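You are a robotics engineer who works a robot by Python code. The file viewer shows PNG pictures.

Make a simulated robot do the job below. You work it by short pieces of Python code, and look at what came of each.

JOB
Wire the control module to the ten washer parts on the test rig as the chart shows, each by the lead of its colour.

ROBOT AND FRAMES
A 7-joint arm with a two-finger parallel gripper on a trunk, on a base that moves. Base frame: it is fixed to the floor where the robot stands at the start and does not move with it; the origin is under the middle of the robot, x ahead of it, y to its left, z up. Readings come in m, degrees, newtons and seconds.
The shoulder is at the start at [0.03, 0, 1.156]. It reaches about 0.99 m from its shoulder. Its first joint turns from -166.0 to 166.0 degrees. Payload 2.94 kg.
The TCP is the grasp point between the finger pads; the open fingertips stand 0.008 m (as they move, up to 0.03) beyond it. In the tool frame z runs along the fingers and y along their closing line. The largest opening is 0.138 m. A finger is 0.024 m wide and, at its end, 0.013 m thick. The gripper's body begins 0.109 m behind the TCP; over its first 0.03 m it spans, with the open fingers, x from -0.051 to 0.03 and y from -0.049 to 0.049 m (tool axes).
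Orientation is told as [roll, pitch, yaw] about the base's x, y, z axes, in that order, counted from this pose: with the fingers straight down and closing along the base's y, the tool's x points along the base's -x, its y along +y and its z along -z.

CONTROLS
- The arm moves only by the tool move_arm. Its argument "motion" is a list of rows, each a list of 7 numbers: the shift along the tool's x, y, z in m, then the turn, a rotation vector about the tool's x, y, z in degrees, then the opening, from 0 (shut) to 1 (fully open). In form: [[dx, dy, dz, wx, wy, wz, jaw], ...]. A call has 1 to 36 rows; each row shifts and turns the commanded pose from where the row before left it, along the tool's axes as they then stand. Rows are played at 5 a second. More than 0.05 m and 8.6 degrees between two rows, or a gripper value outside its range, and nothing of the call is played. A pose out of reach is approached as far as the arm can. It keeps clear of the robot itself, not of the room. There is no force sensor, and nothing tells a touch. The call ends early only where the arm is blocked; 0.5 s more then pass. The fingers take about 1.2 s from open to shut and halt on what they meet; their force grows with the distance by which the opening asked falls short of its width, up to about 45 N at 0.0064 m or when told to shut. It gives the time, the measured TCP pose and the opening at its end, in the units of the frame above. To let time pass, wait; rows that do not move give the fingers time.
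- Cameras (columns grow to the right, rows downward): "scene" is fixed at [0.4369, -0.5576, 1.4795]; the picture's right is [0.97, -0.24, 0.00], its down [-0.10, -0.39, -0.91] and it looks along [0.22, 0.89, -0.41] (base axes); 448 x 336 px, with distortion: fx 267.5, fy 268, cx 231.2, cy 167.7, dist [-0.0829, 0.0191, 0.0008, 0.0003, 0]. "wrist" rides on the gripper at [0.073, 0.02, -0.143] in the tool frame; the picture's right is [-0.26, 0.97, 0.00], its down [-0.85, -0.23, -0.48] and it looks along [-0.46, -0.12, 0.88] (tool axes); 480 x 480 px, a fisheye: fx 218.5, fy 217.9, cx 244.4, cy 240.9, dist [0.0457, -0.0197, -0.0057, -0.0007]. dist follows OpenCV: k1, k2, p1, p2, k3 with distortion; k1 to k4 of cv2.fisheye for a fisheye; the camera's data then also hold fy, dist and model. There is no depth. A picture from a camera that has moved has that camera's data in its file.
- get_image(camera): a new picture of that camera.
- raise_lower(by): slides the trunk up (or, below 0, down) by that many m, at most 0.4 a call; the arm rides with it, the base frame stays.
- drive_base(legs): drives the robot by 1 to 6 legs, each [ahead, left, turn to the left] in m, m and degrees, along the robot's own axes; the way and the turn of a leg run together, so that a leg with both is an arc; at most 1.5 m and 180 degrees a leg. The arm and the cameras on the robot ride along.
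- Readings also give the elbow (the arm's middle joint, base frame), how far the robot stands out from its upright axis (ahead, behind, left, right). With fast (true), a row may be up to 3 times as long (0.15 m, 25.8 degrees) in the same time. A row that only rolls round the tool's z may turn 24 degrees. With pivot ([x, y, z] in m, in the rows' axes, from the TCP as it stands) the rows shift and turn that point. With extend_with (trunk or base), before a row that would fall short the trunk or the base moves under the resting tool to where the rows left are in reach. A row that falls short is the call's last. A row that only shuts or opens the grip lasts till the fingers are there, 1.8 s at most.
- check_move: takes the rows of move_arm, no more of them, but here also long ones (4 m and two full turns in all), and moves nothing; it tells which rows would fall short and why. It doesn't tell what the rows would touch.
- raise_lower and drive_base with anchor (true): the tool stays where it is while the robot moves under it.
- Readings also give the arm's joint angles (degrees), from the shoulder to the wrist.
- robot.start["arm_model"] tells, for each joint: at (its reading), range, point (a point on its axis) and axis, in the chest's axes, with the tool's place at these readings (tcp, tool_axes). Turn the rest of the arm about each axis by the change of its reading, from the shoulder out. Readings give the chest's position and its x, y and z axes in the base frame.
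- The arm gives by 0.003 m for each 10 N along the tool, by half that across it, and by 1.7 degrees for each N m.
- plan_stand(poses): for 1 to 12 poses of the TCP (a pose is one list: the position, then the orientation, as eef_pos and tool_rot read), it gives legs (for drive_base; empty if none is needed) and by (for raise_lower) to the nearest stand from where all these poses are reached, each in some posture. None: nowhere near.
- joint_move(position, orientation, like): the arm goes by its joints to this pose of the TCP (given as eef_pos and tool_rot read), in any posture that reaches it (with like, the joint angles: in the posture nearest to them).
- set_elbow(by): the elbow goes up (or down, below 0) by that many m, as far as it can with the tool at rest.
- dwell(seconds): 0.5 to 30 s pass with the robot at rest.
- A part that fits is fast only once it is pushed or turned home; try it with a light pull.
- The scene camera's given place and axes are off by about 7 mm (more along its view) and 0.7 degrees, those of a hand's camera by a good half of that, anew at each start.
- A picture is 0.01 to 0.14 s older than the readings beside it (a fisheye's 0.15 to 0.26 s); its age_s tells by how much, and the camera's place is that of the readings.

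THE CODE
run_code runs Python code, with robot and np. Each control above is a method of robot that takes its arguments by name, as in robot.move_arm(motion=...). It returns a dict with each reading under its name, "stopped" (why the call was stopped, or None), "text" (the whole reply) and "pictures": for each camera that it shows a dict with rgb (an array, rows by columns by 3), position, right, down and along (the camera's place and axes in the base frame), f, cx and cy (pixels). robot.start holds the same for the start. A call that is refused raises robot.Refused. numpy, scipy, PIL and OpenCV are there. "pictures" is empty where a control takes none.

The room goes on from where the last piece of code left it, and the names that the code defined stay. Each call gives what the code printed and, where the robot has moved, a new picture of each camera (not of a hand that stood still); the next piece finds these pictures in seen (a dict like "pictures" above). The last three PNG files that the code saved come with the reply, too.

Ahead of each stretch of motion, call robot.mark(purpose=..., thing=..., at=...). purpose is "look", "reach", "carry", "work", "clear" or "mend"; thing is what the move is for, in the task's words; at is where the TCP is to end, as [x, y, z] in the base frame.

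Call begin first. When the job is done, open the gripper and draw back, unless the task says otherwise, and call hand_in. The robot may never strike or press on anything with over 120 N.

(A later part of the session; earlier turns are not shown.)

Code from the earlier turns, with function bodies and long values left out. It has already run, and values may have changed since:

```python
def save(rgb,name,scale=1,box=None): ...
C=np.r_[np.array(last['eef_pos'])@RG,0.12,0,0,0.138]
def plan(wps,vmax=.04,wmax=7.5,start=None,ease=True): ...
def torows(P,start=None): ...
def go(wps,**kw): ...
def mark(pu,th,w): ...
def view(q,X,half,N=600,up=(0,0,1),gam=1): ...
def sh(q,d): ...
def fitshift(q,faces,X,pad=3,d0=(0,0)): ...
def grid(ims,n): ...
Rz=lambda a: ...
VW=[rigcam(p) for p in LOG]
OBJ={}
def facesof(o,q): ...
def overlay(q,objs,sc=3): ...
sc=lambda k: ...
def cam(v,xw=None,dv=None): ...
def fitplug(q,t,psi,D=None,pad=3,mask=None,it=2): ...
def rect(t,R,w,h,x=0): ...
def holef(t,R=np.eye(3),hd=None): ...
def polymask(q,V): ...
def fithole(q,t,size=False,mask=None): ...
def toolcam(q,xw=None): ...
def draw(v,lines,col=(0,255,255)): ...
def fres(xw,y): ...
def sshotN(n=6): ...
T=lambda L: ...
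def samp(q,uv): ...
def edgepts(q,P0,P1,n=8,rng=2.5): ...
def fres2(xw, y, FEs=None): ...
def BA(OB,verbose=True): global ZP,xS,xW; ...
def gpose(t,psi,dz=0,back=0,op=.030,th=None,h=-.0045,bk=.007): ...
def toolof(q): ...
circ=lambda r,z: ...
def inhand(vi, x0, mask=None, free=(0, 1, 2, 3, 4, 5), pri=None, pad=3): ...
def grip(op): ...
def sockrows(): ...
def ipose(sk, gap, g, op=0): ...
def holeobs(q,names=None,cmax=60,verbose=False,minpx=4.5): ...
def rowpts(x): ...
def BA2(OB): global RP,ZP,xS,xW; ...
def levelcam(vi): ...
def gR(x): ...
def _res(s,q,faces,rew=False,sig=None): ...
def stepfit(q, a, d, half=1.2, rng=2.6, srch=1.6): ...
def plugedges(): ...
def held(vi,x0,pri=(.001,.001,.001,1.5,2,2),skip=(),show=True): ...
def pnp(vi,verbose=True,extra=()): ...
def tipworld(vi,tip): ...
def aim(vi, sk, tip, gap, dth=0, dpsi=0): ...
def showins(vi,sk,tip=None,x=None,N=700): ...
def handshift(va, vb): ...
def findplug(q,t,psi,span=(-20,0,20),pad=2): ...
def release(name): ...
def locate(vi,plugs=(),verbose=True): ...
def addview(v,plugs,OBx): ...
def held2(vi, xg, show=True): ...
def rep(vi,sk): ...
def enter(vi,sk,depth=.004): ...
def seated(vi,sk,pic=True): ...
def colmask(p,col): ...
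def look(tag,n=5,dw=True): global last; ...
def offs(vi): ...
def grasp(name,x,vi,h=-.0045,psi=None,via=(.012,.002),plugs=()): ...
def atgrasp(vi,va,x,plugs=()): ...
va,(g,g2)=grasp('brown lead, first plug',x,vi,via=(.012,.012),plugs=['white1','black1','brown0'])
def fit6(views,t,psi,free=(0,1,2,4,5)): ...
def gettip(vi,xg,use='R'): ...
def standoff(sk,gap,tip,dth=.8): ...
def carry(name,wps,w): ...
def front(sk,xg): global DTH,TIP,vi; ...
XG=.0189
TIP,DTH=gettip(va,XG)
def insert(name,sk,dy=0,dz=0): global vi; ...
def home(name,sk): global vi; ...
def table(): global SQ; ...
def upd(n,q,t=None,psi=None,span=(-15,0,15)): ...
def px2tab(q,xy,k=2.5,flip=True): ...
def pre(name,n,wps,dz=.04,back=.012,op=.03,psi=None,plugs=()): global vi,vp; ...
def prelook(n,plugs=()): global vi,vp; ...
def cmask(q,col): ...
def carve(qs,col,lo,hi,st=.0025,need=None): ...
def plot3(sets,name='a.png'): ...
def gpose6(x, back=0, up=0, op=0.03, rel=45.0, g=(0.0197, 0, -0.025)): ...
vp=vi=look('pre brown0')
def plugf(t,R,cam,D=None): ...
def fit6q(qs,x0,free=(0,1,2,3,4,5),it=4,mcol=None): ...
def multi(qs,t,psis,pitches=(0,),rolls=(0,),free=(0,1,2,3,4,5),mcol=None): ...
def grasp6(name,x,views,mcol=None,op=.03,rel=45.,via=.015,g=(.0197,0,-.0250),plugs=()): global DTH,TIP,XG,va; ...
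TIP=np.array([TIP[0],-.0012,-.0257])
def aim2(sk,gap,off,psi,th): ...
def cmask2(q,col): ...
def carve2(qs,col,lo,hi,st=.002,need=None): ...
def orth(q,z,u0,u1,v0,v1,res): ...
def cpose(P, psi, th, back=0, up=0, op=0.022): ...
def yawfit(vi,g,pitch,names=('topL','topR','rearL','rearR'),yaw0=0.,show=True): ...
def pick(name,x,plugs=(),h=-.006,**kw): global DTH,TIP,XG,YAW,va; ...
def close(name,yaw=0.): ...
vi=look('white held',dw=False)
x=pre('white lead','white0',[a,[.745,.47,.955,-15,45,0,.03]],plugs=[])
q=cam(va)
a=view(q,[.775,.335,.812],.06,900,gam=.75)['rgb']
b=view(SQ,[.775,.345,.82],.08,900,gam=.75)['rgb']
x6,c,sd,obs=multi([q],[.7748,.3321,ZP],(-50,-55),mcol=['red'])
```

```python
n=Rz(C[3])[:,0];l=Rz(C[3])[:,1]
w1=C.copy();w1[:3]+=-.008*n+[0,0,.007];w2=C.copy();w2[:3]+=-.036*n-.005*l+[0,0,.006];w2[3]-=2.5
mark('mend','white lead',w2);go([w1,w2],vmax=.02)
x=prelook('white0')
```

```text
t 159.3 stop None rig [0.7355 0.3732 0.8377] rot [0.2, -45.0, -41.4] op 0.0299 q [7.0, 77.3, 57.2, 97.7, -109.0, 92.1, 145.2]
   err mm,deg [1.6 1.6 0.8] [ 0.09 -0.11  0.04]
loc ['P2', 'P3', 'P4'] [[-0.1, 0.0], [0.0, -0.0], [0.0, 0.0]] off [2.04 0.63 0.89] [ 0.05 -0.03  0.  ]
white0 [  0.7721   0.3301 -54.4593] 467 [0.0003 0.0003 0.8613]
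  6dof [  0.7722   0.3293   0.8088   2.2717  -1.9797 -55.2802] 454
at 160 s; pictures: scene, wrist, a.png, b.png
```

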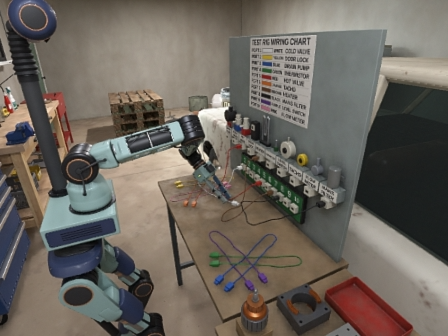

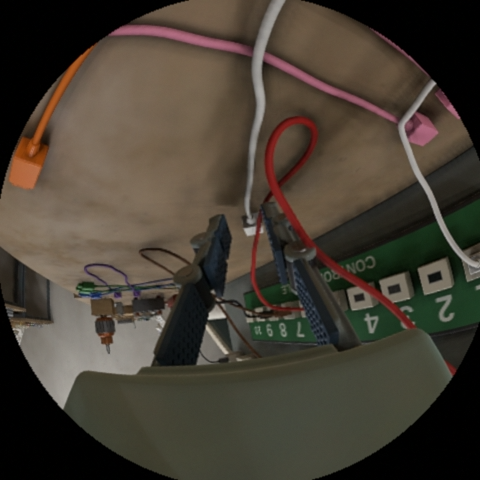

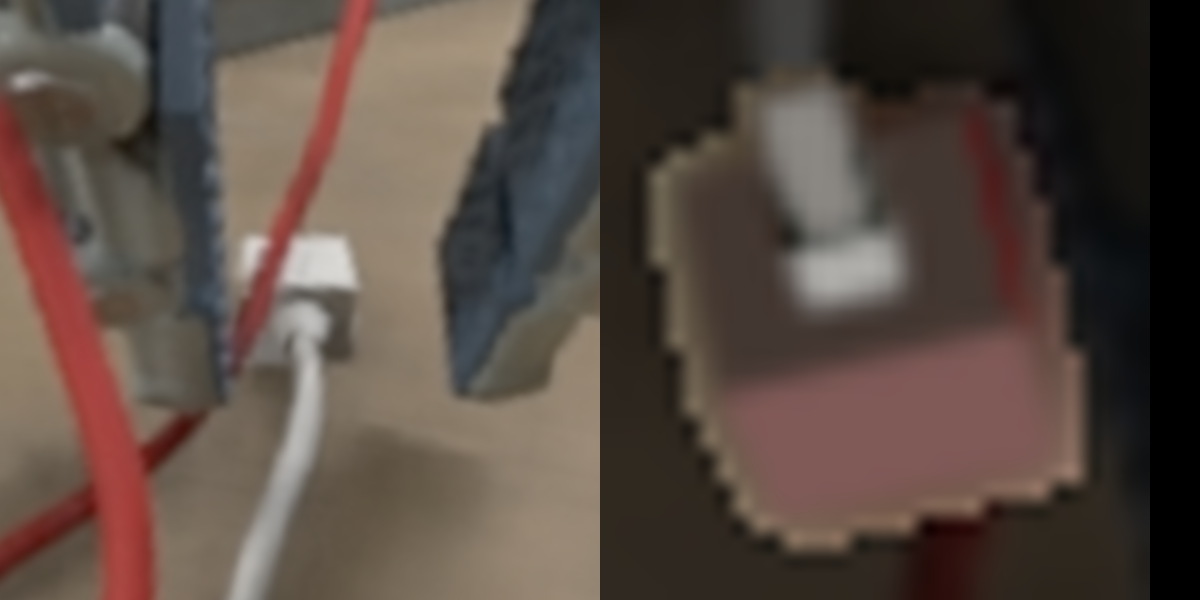

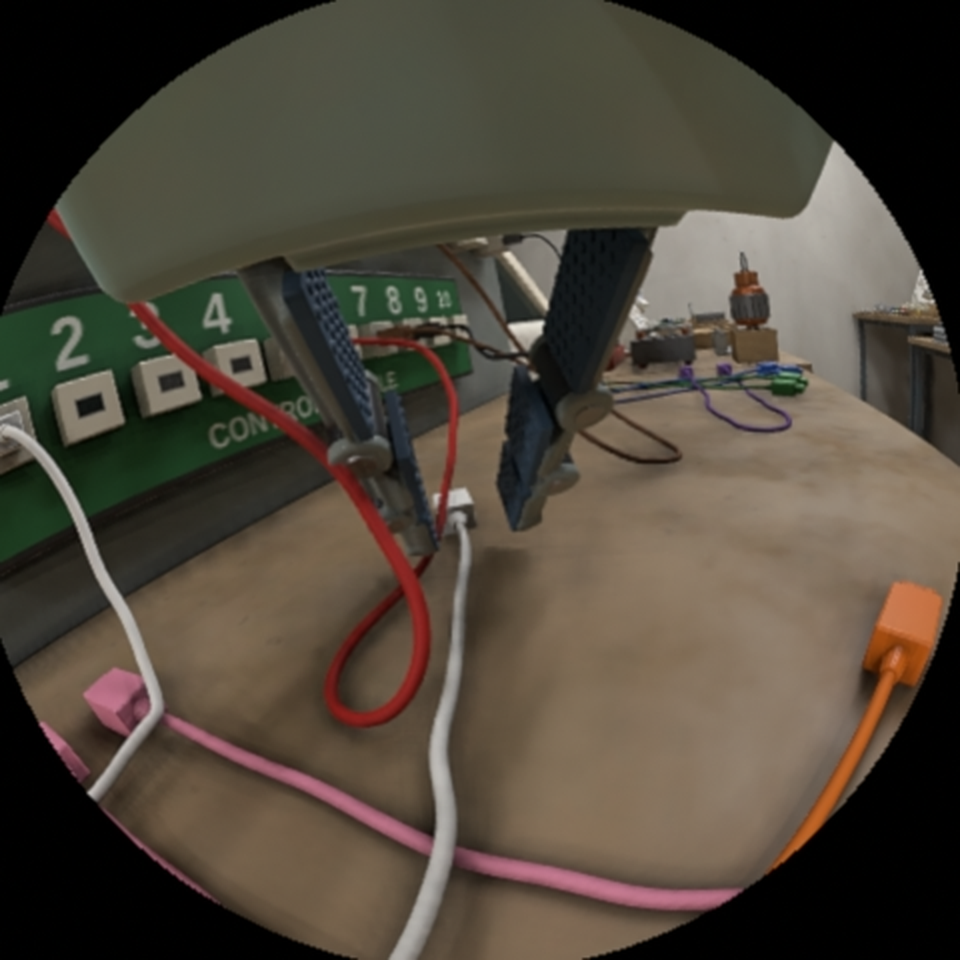

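```python
n=Rz(C[3])[:,0];l=Rz(C[3])[:,1]
w1=C.copy();w1[:3]+=.003*n+[0,0,.028];w2=C.copy();w2[:3]+=-.035*l+[0,0,.04]
mark('mend','white lead',w2);go([w1,w2],vmax=.03)
x=prelook('white0');im=table()
G=carve2([cam(vp),SQ],'red',(.70,.25,.80),(.88,.52,1.04),.002)
plot3([(G,(220,0,0)),([OBJ['white0']['t']],(255,255,255)),([C[:3]],(0,0,255))],'c.png')
```

```text
t 160.9 stop None rig [0.7084 0.3507 0.8772] rot [0.3, -45.0, -41.3] op 0.0299 q [11.9, 71.1, 60.1, 107.6, -105.8, 93.6, 147.4]
   err mm,deg [2.4 0.3 0.3] [ 0.13 -0.17  0.21]
loc ['P2', 'P3', 'P4'] [[-0.0, 0.0], [-0.0, -0.0], [0.1, -0.0]] off [2.11 0.72 0.45] [ 0.02 -0.14  0.04]
white0 [  0.7718   0.3308 -54.7055] 48 [0.     0.0001 0.1326]
  6dof [  0.7717   0.3309   0.8088   0.6272   0.4182 -54.6968] 54
at 161 s; pictures: scene, wrist, a.png, b.png, c.png
```

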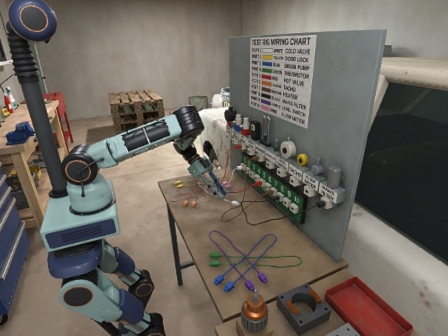

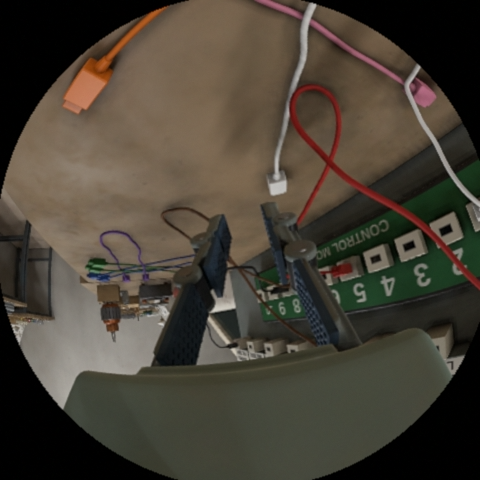

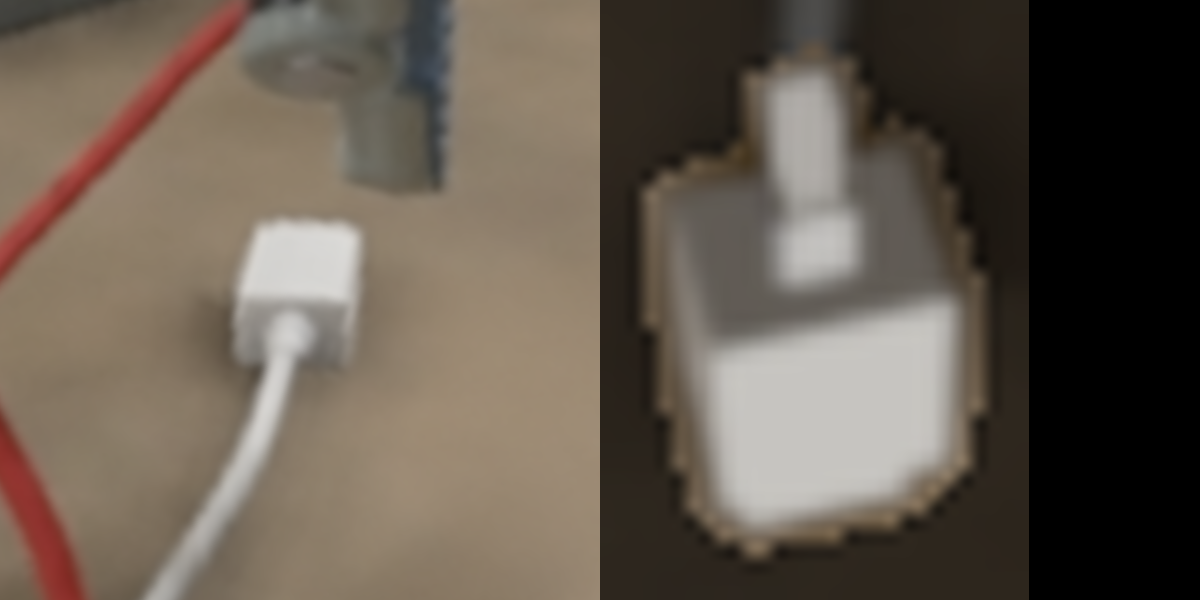

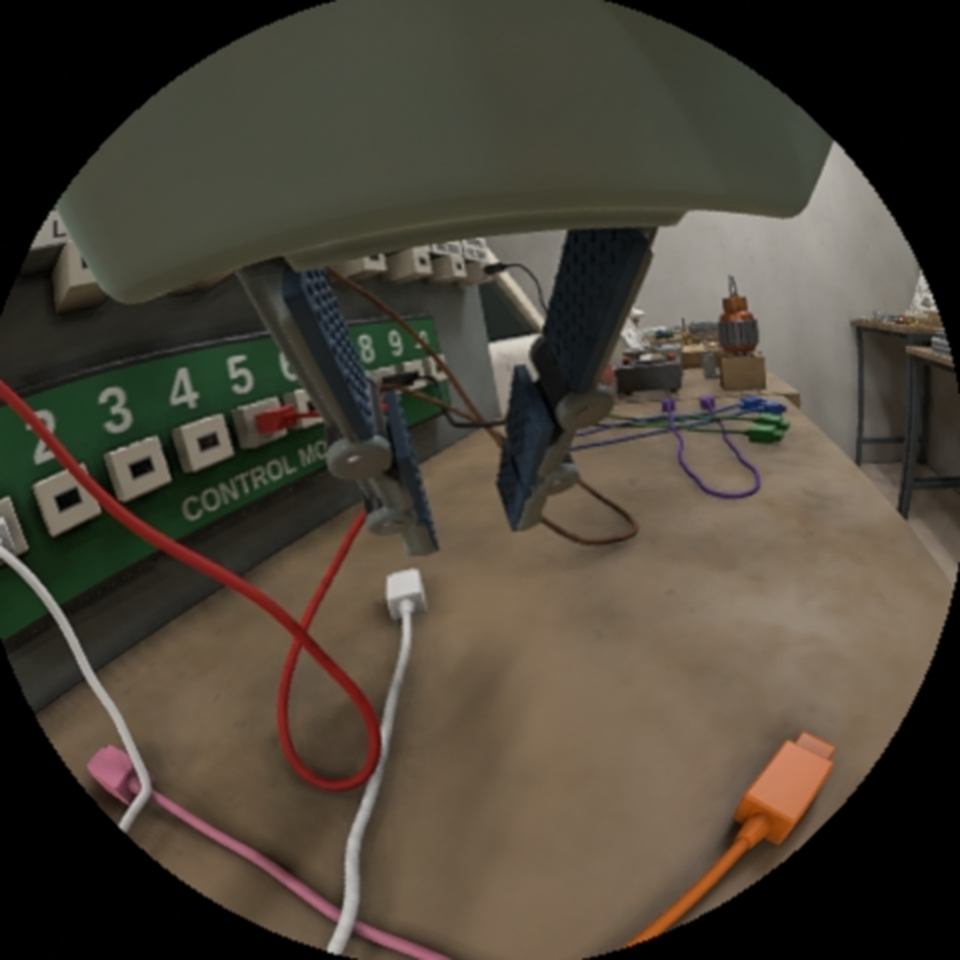

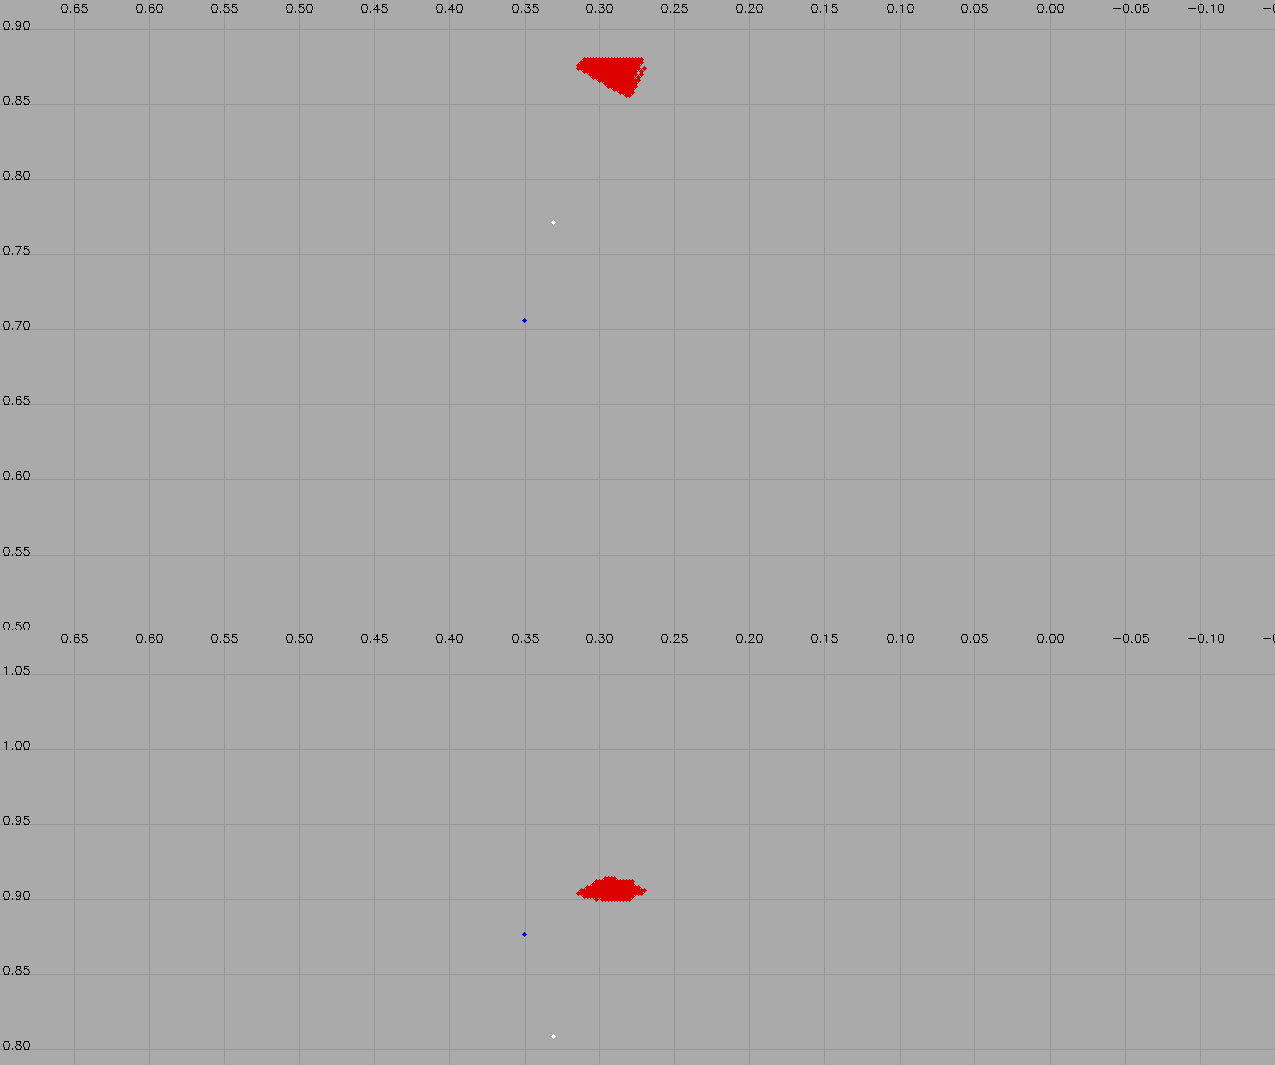

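```python
def pick2(name,x,vias,plugs=(),h=-.006,op=None):
    global va,XG,TIP,DTH,G_,YW
    off=offs(vp);psi=x[2]+360*np.round((C[3]-x[2])/360);t=np.r_[x[:2],ZP]
    w=gpose(t-off,psi,h=h,op=C[6] if op is None else op);R=Rz(psi);W=[]
    for b,l,u in vias: a=w.copy();a[:3]+=R@[-b,l,u];W.append(a)
    mark('reach',name,w);go(W+[w],vmax=.02)
    va=look('at '+name);g,g2=atgrasp(vp,va,x,plugs);G_=g
    XG=.5*(g[0]+g2[0]);TIP,DTH=gettip(va,XG)
    xx=yawfit(va,np.array([XG,g[1],TIP[2]+.0211*np.radians(DTH)]),DTH)
    save(VW[va]['rgb'][::-1,::-1],'b.png',2)
pick2('white lead',x,[(.032,-.03,.010),(.024,-.004,.007),(.008,0,.002)])
```

```text
t 163.2 stop None rig [0.7599 0.3471 0.8318] rot [0.1, -44.9, -43.3] op 0.0298 q [9.0, 77.2, 56.2, 94.4, -109.1, 90.0, 142.3]
   err mm,deg [ 1.7  1.  -0.2] [0.12 0.   0.08]
loc ['P2', 'P3'] [[-0.0, 0.0], [0.0, -0.0]] off [1.65 0.6  1.18] [ 0.   -0.04  0.14]
in jaws: on bench [ 21.2   0.6 -24.4] from pre [ 19.9   0.4 -24.4] tri [ 19.4   0.6 -23.9] yaw 0.2 c 79
rearTop 1.20 (snr 30) bottom 2.10 (5) front/nose 1.15 (33) frontR 1.25 (42); nose-front 0.46
   pitch -0.1 tip [ 41.65   0.7  -24.13]
   y 0.69 yaw -1.6 sd 0.6 [('topL', 0.7), ('topL', 0.5), ('topL', 0.3), ('topL', -0.0), ('topR', 0.6), ('topR', 0.1), ('topR', -0.2), ('topR', -0.4), ('rearL', -0.0), ('rearL', -0.3), ('rearL', -0.5), ('rearR', -0.3), ('rearR', 0.4), ('rearR', -0.1)]
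at 164 s; pictures: scene, wrist, a.png, b.png
```

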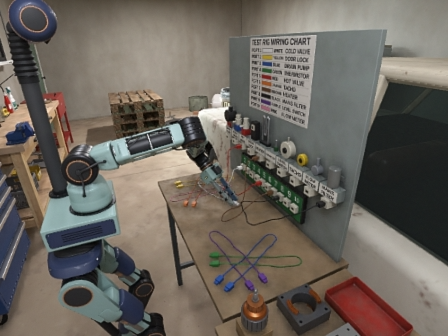

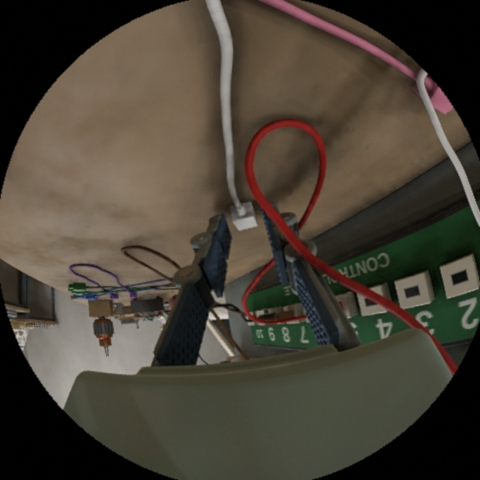

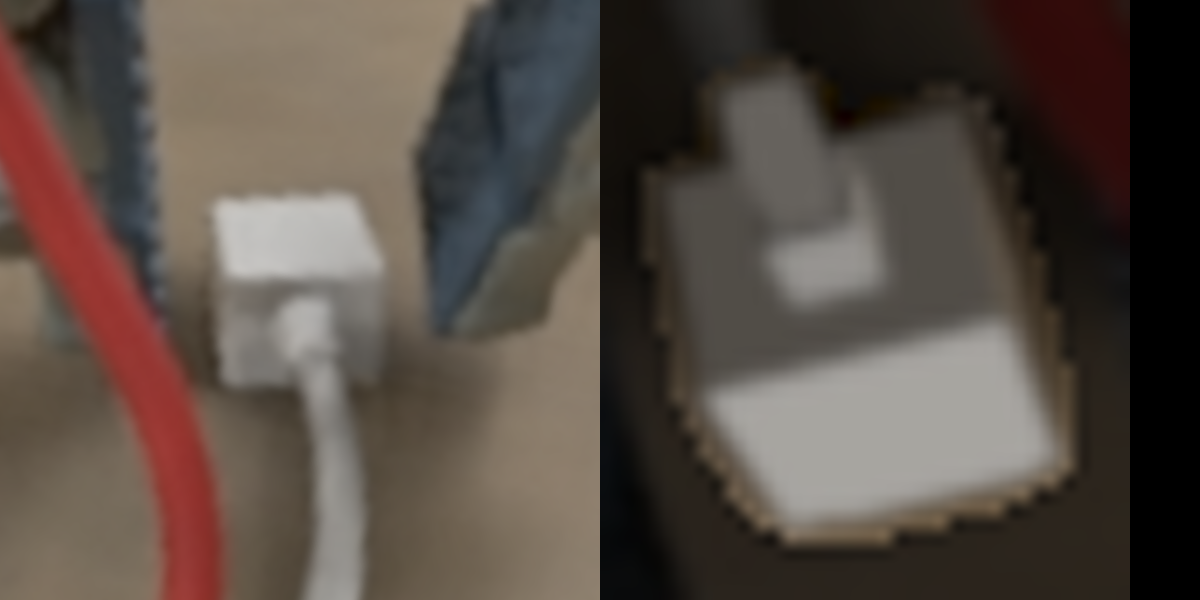

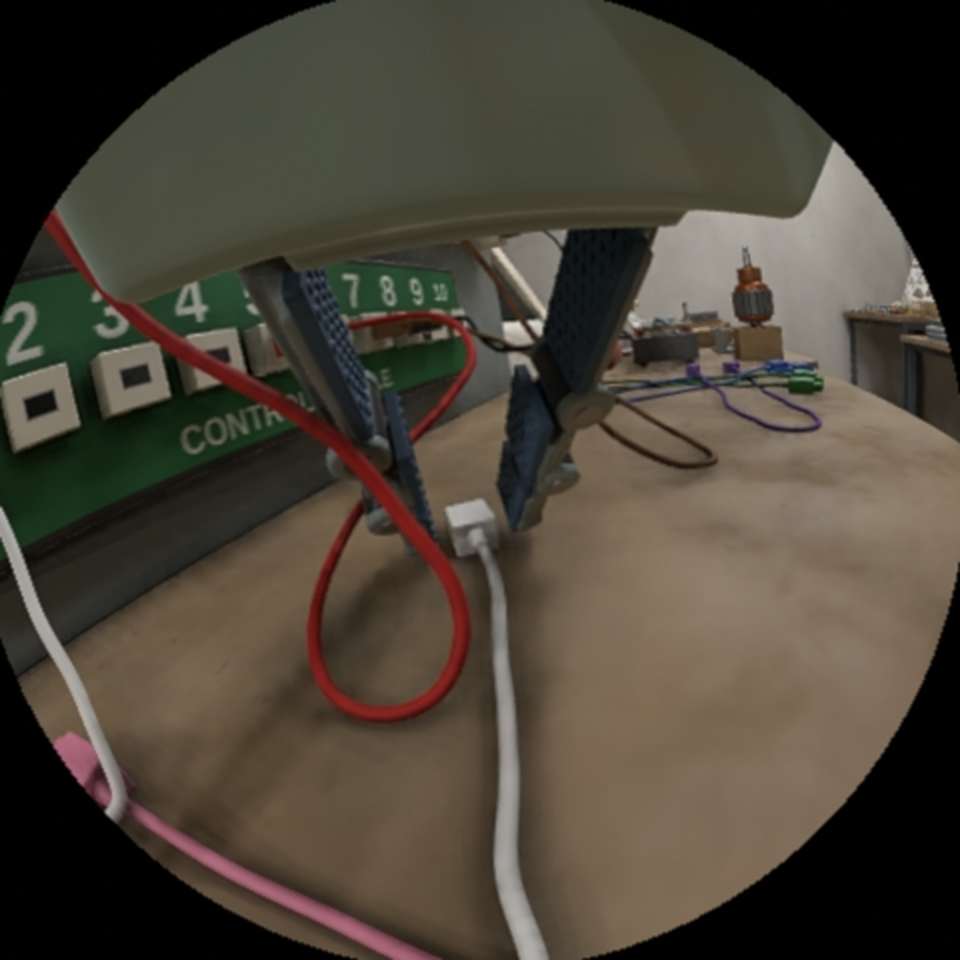

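```python
close('white lead')
w=standoff('cold',.009,TIP,DTH+1)
wps=[[.728,.358,.875,-52,45,0,0],[.69,.47,1.02,-20,45,0,0],[.68,.72,1.09,18,45,0,0],[.70,.885,1.09,30,45,0,0],[.755,.77,1.05,12,45.5,0,0]]
P=plan(wps+[w+[-.022,0,0,0,0,0,0]],vmax=.035);print(len(P))
print(robot.check_move(motion=torows(np.vstack([P[1::2],[w]])))['text'])
```

```text
t 164.5 stop None rig [0.7598 0.3472 0.8319] rot [0.2, -45.0, -43.3] op 0.0178 q [9.0, 77.2, 56.2, 94.5, -109.1, 90.0, 142.3]
   err mm,deg [ 1.6  1.  -0.1] [ 0.08 -0.12  0.15]
31
every row is in reach
at 165 s; pictures: scene, wrist
```

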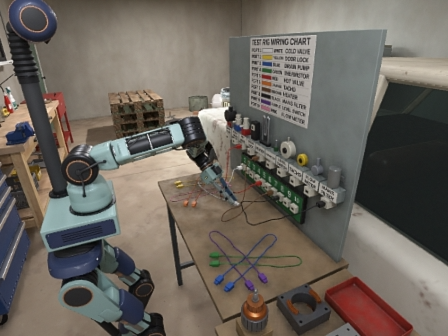

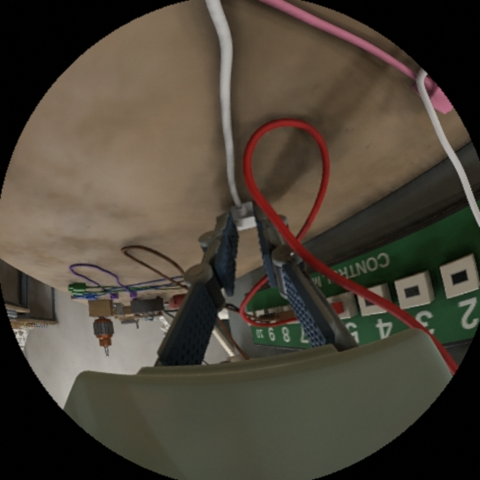

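```python
wps=[[.733,.341,.857,-53,45,0,0],[.695,.385,.95,-38,45,0,0],[.68,.52,1.04,-12,45,0,0],[.68,.72,1.09,18,45,0,0],[.70,.885,1.09,30,45,0,0],[.755,.77,1.05,12,45.5,0,0]]
r=carry('white lead',wps,w)
front('cold',XG)
save(VW[vi]['rgb'][::-1,::-1],'b.png',2);save(table(),'c.png')
```

```text
t 171.6 stop None rig [0.8286 0.5666 1.0496] rot [-0.4, -45.7, 11.6] op 0.0178 q [7.2, 62.6, 73.9, 91.1, -109.6, 70.2, 91.3]
   err mm,deg [-0.1  1.5 -1.1] [-0.28  0.18 -0.09]
pnp ['P2', 'P3', 'P4', 'drain', 'door'] rms 0.04 off [0.54 1.94 0.04] [-0.17  0.04 -0.01]
rearTop 2.10 (snr 10) bottom 3.20 (2) front/nose 1.10 (28) frontR 1.15 (18); nose-front 0.46
   pitch 2.3 tip [ 41.65   0.7  -24.62]
   TIP [-9.46  1.56 -0.19]
at 172 s; pictures: scene, wrist, a.png, b.png, c.png
```

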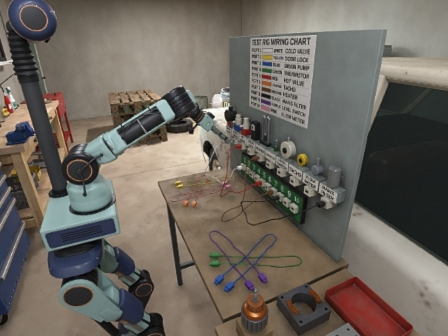

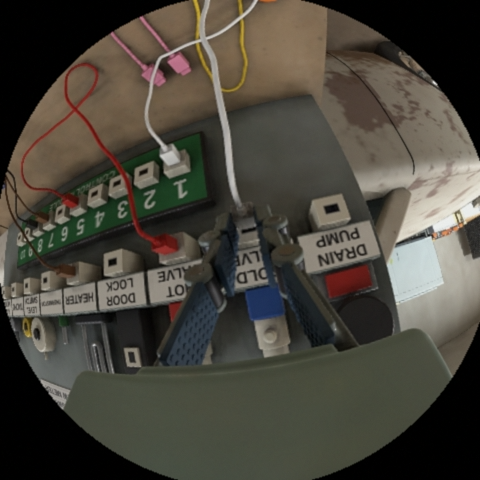

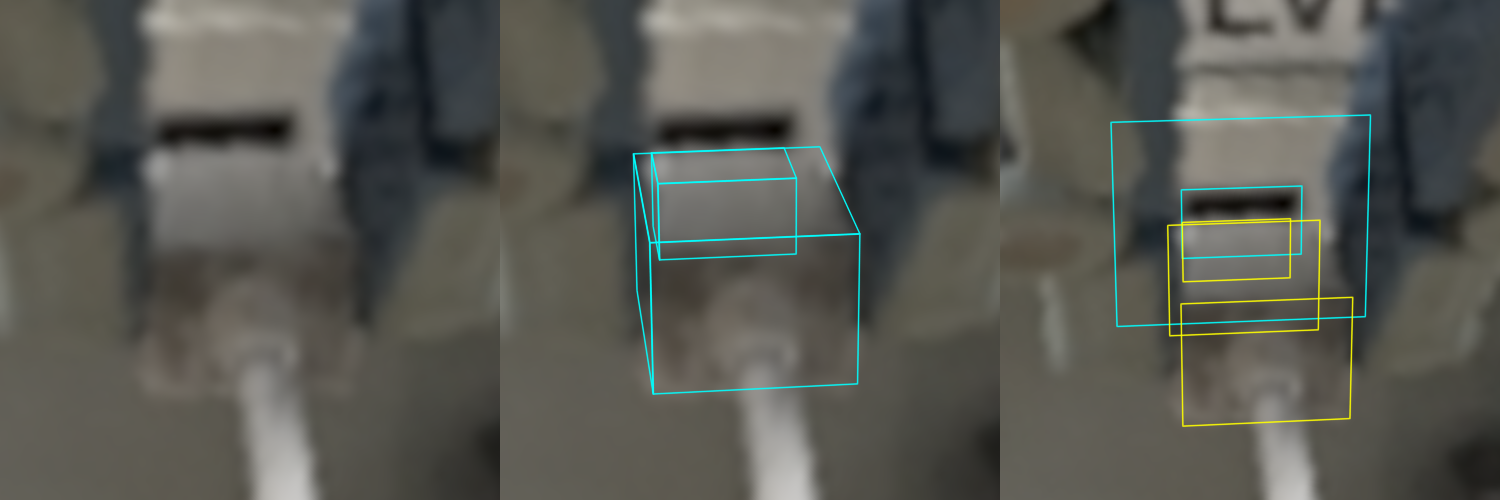

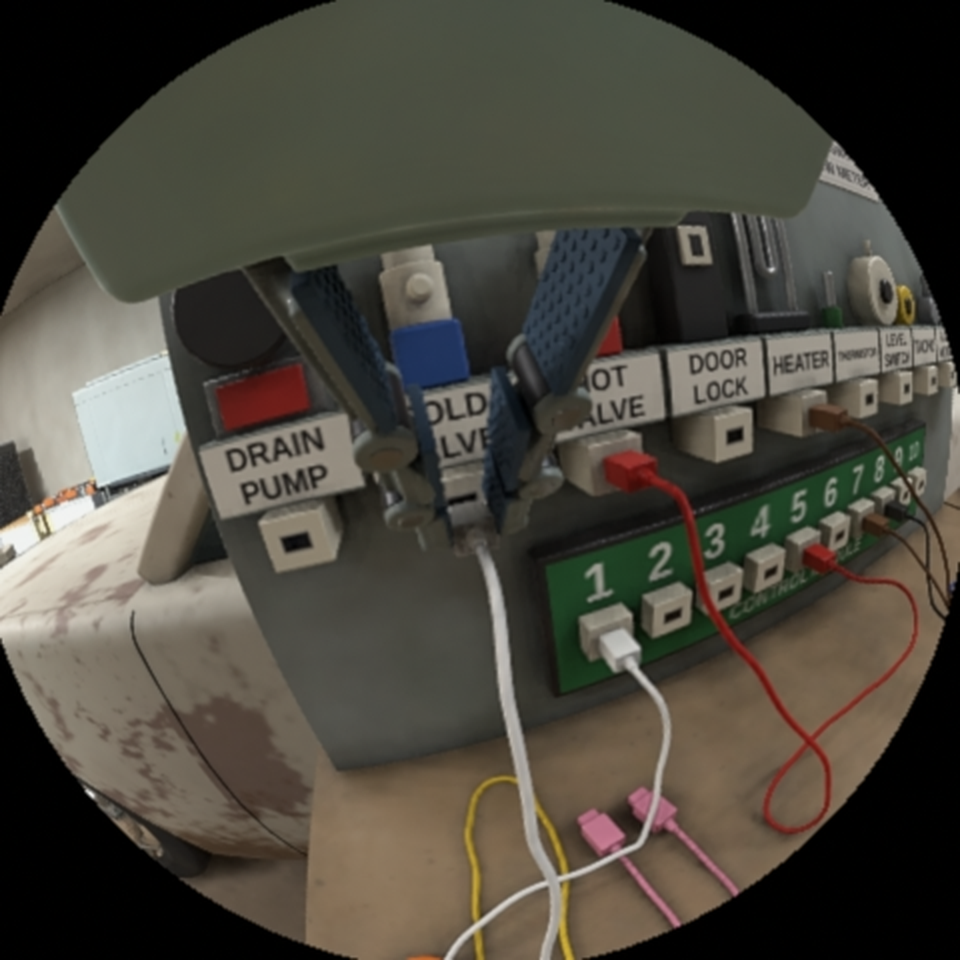

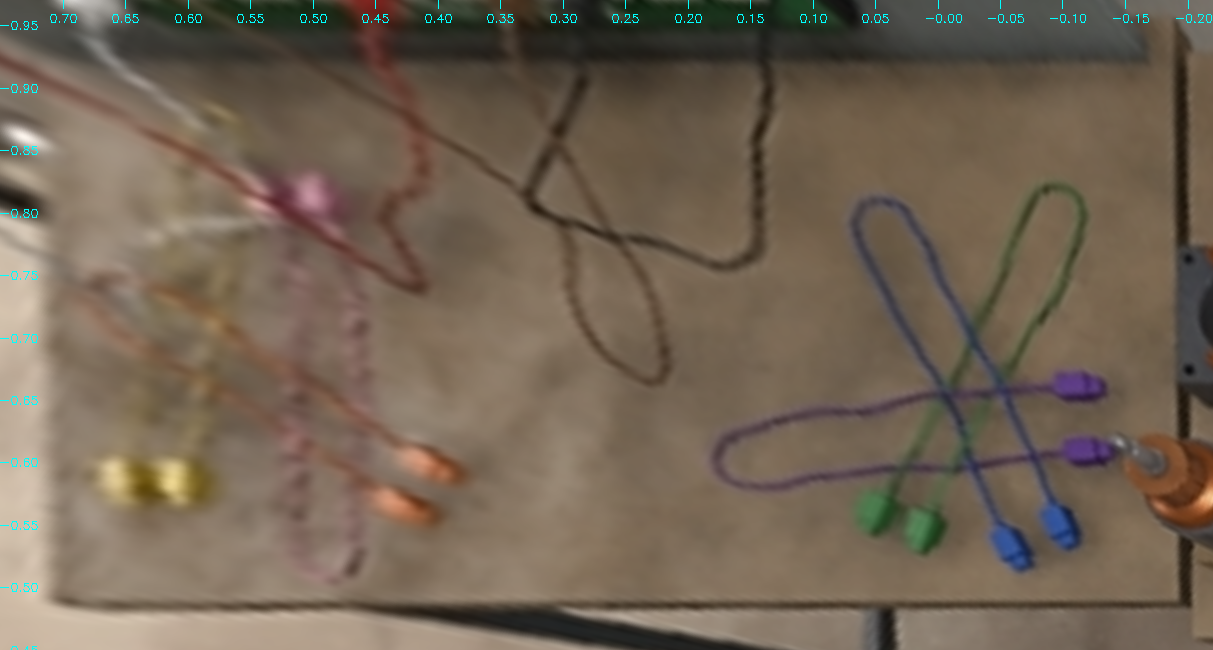

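```python
DTH=1.8
ok=insert('white lead','cold')
```

```text
t 173.4 stop None rig [0.8421 0.5666 1.0501] rot [0.1, -46.2, 11.3] op 0.0178 q [7.1, 63.9, 73.9, 88.9, -110.7, 69.5, 89.9]
   err mm,deg [-3.2  3.1 -0.1] [ 0.07  0.6  -0.03]
pnp ['P2', 'P4', 'drain', 'door'] rms 0.04 off [-3.03  2.21  0.44] [ 0.12  0.56 -0.09]
   TIP [3.71 0.34 0.02]
t 174.6 stop None rig [0.8476 0.5643 1.0503] rot [0.0, -45.7, 11.5] op 0.0178 q [6.7, 64.2, 73.7, 87.1, -109.7, 69.1, 88.1]
   err mm,deg [-7.8  0.8  0.1] [-0.   1.1  0.1]
pnp ['P2', 'drain', 'door'] rms 0.02 off [-8.26  2.17  0.99] [-0.03  1.16  0.06]
   TIP [8.28 0.34 0.13]
t 175.9 stop None rig [0.8469 0.5661 1.0501] rot [0.3, -46.8, 11.2] op 0.0178 q [7.3, 63.7, 73.5, 89.1, -111.2, 68.6, 90.3]
   err mm,deg [ 3.   2.6 -0.1] [ 0.21 -0.    0.02]
pnp ['P2', 'drain', 'door'] rms 0.02 off [2.48 1.93 0.02] [ 0.25 -0.22  0.16]
   TIP [8.13 0.3  0.18]
rearTop 1.95 (snr 9) bottom 1.05 (3) front/nose 1.00 (15) frontR 2.70 (8); nose-front 0.46
HOLDS
at 176 s; pictures: scene, wrist, a.png
```

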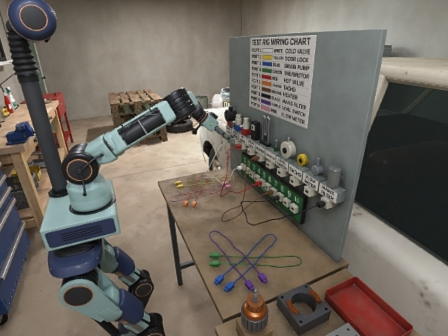

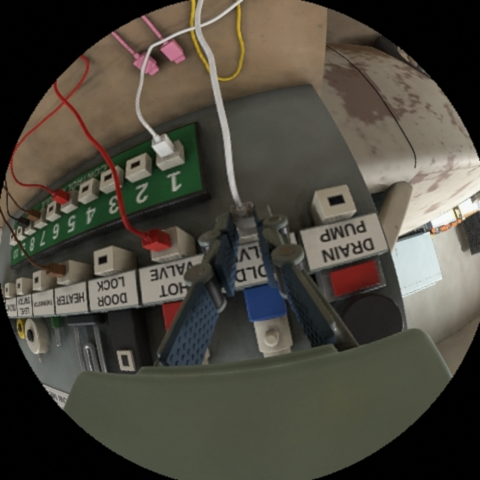

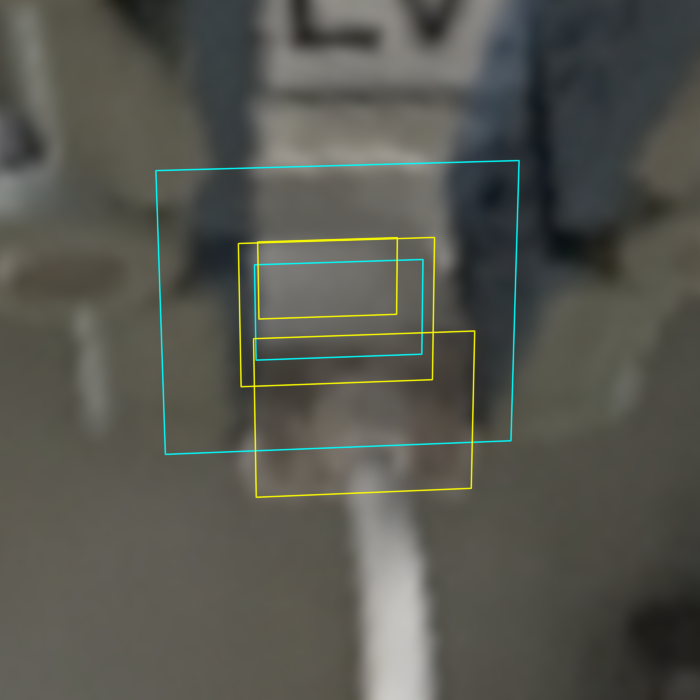

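```python
for i,v in enumerate(VW): print(i,v.get('tag',''),v['C'][:5].round(2).tolist(),end=' | ')
```

```text
Traceback (most recent call last):
  File "code101", line 1, in <module>
    for i,v in enumerate(VW): print(i,v.get('tag',''),v['C'][:5].round(2).tolist(),end=' | ')
                                                      ~^^^^^
KeyError: 'C'
at 176 s; pictures: none, as the robot has not moved
```

```python
for i,v in enumerate(VW):
    if 'C' in v: print(i,v['C'][:5].round(2).tolist(),v['position'].round(2).tolist())
```

```text
2 [0.6, 0.27, 1.04, 0.0, 30.0] [0.47, 0.29, 1.13]
3 [0.73, 0.17, 0.96, -42.0, 45.0] [0.63, 0.29, 1.01]
4 [0.81, 0.0, 0.88, -84.0, 45.0] [0.82, 0.16, 0.93]
5 [0.82, -0.01, 0.83, -90.0, 45.0] [0.84, 0.14, 0.88]
6 [0.82, -0.01, 0.83, -90.0, 45.0] [0.84, 0.14, 0.88]
7 [0.57, 0.56, 0.9, -0.0, 45.0] [0.41, 0.58, 0.94]
8 [0.82, 0.48, 1.05, 0.0, 45.0] [0.67, 0.5, 1.1]
9 [0.83, 0.48, 1.05, 0.0, 45.8] [0.68, 0.5, 1.1]
10 [0.84, 0.48, 1.05, 0.0, 45.8] [0.69, 0.5, 1.1]
11 [0.85, 0.48, 1.05, 0.0, 45.8] [0.7, 0.5, 1.1]
12 [0.86, 0.48, 1.05, 0.0, 45.8] [0.7, 0.5, 1.1]
13 [0.86, 0.48, 1.05, 0.0, 45.8] [0.7, 0.5, 1.1]
14 [0.85, 0.48, 1.05, 0.0, 45.8] [0.7, 0.5, 1.1]
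15 [0.77, 0.18, 0.87, -91.34, 45.0] [0.8, 0.33, 0.92]
16 [0.77, 0.16, 0.83, -87.78, 45.0] [0.79, 0.32, 0.89]
17 [0.84, 0.3, 0.93, 0.0, 45.8] [0.69, 0.32, 0.98]
18 [0.85, 0.3, 0.93, 0.0, 45.8] [0.7, 0.32, 0.98]
19 [0.85, 0.29, 0.93, 0.0, 45.8] [0.7, 0.31, 0.98]
20 [0.85, 0.29, 0.93, 0.0, 45.8] [0.7, 0.32, 0.98]
21 [0.86, 0.29, 0.93, 0.0, 45.8] [0.7, 0.32, 0.98]
22 [0.86, 0.29, 0.93, 0.0, 45.8] [0.7, 0.32, 0.98]
23 [0.87, 0.29, 0.93, 0.0, 45.8] [0.7, 0.32, 0.98]
24 [0.85, 0.29, 0.93, 0.0, 45.8] [0.7, 0.32, 0.98]
25 [0.74, 0.32, 0.87, 14.09, 45.0] [0.59, 0.3, 0.92]
26 [0.74, 0.32, 0.87, 14.09, 45.0] [0.59, 0.3, 0.92]
27 [0.77, 0.33, 0.83, 14.19, 45.0] [0.62, 0.31, 0.88]
28 [0.84, 0.2, 0.93, 0.0, 48.28] [0.69, 0.22, 0.97]
29 [0.86, 0.2, 0.93, 0.0, 48.88] [0.7, 0.22, 0.97]
30 [0.87, 0.2, 0.93, 0.0, 48.88] [0.7, 0.22, 0.97]
31 [0.86, 0.2, 0.93, 0.0, 48.88] [0.7, 0.22, 0.97]
32 [0.74, 0.27, 0.94, -20.0, 45.0] [0.61, 0.34, 0.99]
33 [0.73, 0.19, 0.87, -84.41, 45.0] [0.74, 0.34, 0.93]
34 [0.73, 0.17, 0.83, -85.75, 45.0] [0.74, 0.33, 0.88]
35 [0.84, 0.15, 0.93, 0.0, 45.0] [0.69, 0.17, 0.98]
36 [0.86, 0.15, 0.93, 0.0, 46.94] [0.7, 0.17, 0.98]
37 [0.87, 0.15, 0.93, 0.0, 46.94] [0.71, 0.17, 0.98]
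38 [0.86, 0.15, 0.93, 0.0, 46.94] [0.7, 0.17, 0.97]
39 [0.7, 0.15, 0.87, -97.29, 45.0] [0.74, 0.3, 0.92]
40 [0.7, 0.14, 0.83, -99.22, 45.0] [0.75, 0.28, 0.88]
41 [0.83, -0.11, 1.05, 0.0, 45.39] [0.68, -0.09, 1.1]
42 [0.85, -0.11, 1.05, 0.0, 45.97] [0.69, -0.09, 1.1]
43 [0.86, -0.11, 1.05, 0.0, 45.97] [0.7, -0.09, 1.1]
44 [0.85, -0.11, 1.05, 0.0, 45.97] [0.7, -0.09, 1.1]
45 [0.72, 0.16, 0.92, 0.0, 25.0] [0.59, 0.17, 1.01]
46 [0.81, 0.27, 0.88, 76.12, 35.0] [0.75, 0.14, 0.96]
47 [0.81, 0.29, 0.84, 75.08, 36.62] [0.76, 0.16, 0.91]
48 [0.83, 0.31, 1.05, 0.0, 46.54] [0.68, 0.34, 1.1]
49 [0.84, 0.31, 1.05, 0.0, 44.76] [0.69, 0.34, 1.11]
50 [0.85, 0.31, 1.05, 4.0, 44.76] [0.69, 0.32, 1.1]
51 [0.86, 0.31, 1.05, 4.0, 44.76] [0.7, 0.32, 1.11]
52 [0.84, 0.31, 1.05, 4.0, 44.76] [0.69, 0.32, 1.1]
53 [0.7, 0.2, 0.97, -15.0, 30.0] [0.58, 0.25, 1.05]
54 [0.75, 0.26, 0.86, 15.0, 43.0] [0.59, 0.24, 0.91]
55 [0.79, 0.26, 0.83, 28.0, 43.0] [0.65, 0.21, 0.89]
56 [0.79, 0.26, 0.83, 28.0, 43.0] [0.65, 0.21, 0.89]
57 [0.79, 0.26, 0.83, 32.0, 38.0] [0.66, 0.2, 0.9]
58 [0.79, 0.26, 0.83, 32.0, 38.0] [0.66, 0.2, 0.9]
59 [0.72, 0.42, 0.84, 0.0, 42.0] [0.58, 0.44, 0.9]
60 [0.66, 0.47, 0.86, 0.0, 42.0] [0.51, 0.49, 0.92]
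61 [0.66, 0.52, 0.85, 0.0, 42.0] [0.51, 0.54, 0.91]
62 [0.72, 0.42, 0.88, -56.43, 45.0] [0.65, 0.56, 0.93]
63 [0.72, 0.4, 0.83, -45.85, 45.0] [0.63, 0.53, 0.88]
64 [0.55, 0.76, 0.9, 5.0, 45.0] [0.39, 0.76, 0.95]
65 [0.53, 0.8, 0.92, 6.0, 45.0] [0.38, 0.81, 0.97]
66 [0.53, 0.8, 0.92, 6.0, 45.0] [0.38, 0.81, 0.97]
67 [0.84, 0.49, 0.93, 0.0, 46.61] [0.69, 0.51, 0.98]
68 [0.85, 0.49, 0.93, 0.0, 47.06] [0.7, 0.51, 0.97]
69 [0.87, 0.49, 0.93, 0.0, 47.06] [0.7, 0.51, 0.98]
70 [0.85, 0.49, 0.93, 0.0, 47.06] [0.7, 0.51, 0.97]
71 [0.76, 0.36, 0.87, -48.7, 45.0] [0.67, 0.48, 0.93]
72 [0.76, 0.35, 0.83, -50.2, 45.0] [0.68, 0.48, 0.88]
73 [0.73, 0.37, 0.84, -52.7, 45.0] [0.66, 0.51, 0.89]
74 [0.71, 0.35, 0.88, -52.7, 45.0] [0.63, 0.48, 0.93]
75 [0.76, 0.35, 0.83, -54.71, 45.0] [0.69, 0.48, 0.88]
76 [0.83, 0.57, 1.05, 0.0, 45.88] [0.68, 0.59, 1.1]
77 [0.85, 0.56, 1.05, 0.0, 46.8] [0.69, 0.59, 1.1]
78 [0.86, 0.56, 1.05, 0.0, 46.8] [0.69, 0.59, 1.1]
79 [0.84, 0.56, 1.05, 0.0, 46.8] [0.69, 0.59, 1.1]
at 176 s; pictures: none, as the robot has not moved
```

```python
a=orth(cam(7),.804,.48,.80,.38,.70,.00035);b=orth(cam(66),.804,.48,.80,.38,.70,.00035)
g=lambda im:(255*(im/255.)**.75).astype(np.uint8)
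save(np.hstack([g(a),g(b)]),'a.png')
save(np.hstack([g(orth(cam(61),.804,.48,.80,.38,.70,.00035)),g(orth(cam(60),.804,.48,.80,.38,.70,.00035))]),'b.png')
```

```text
at 176 s; pictures: a.png, b.png
```

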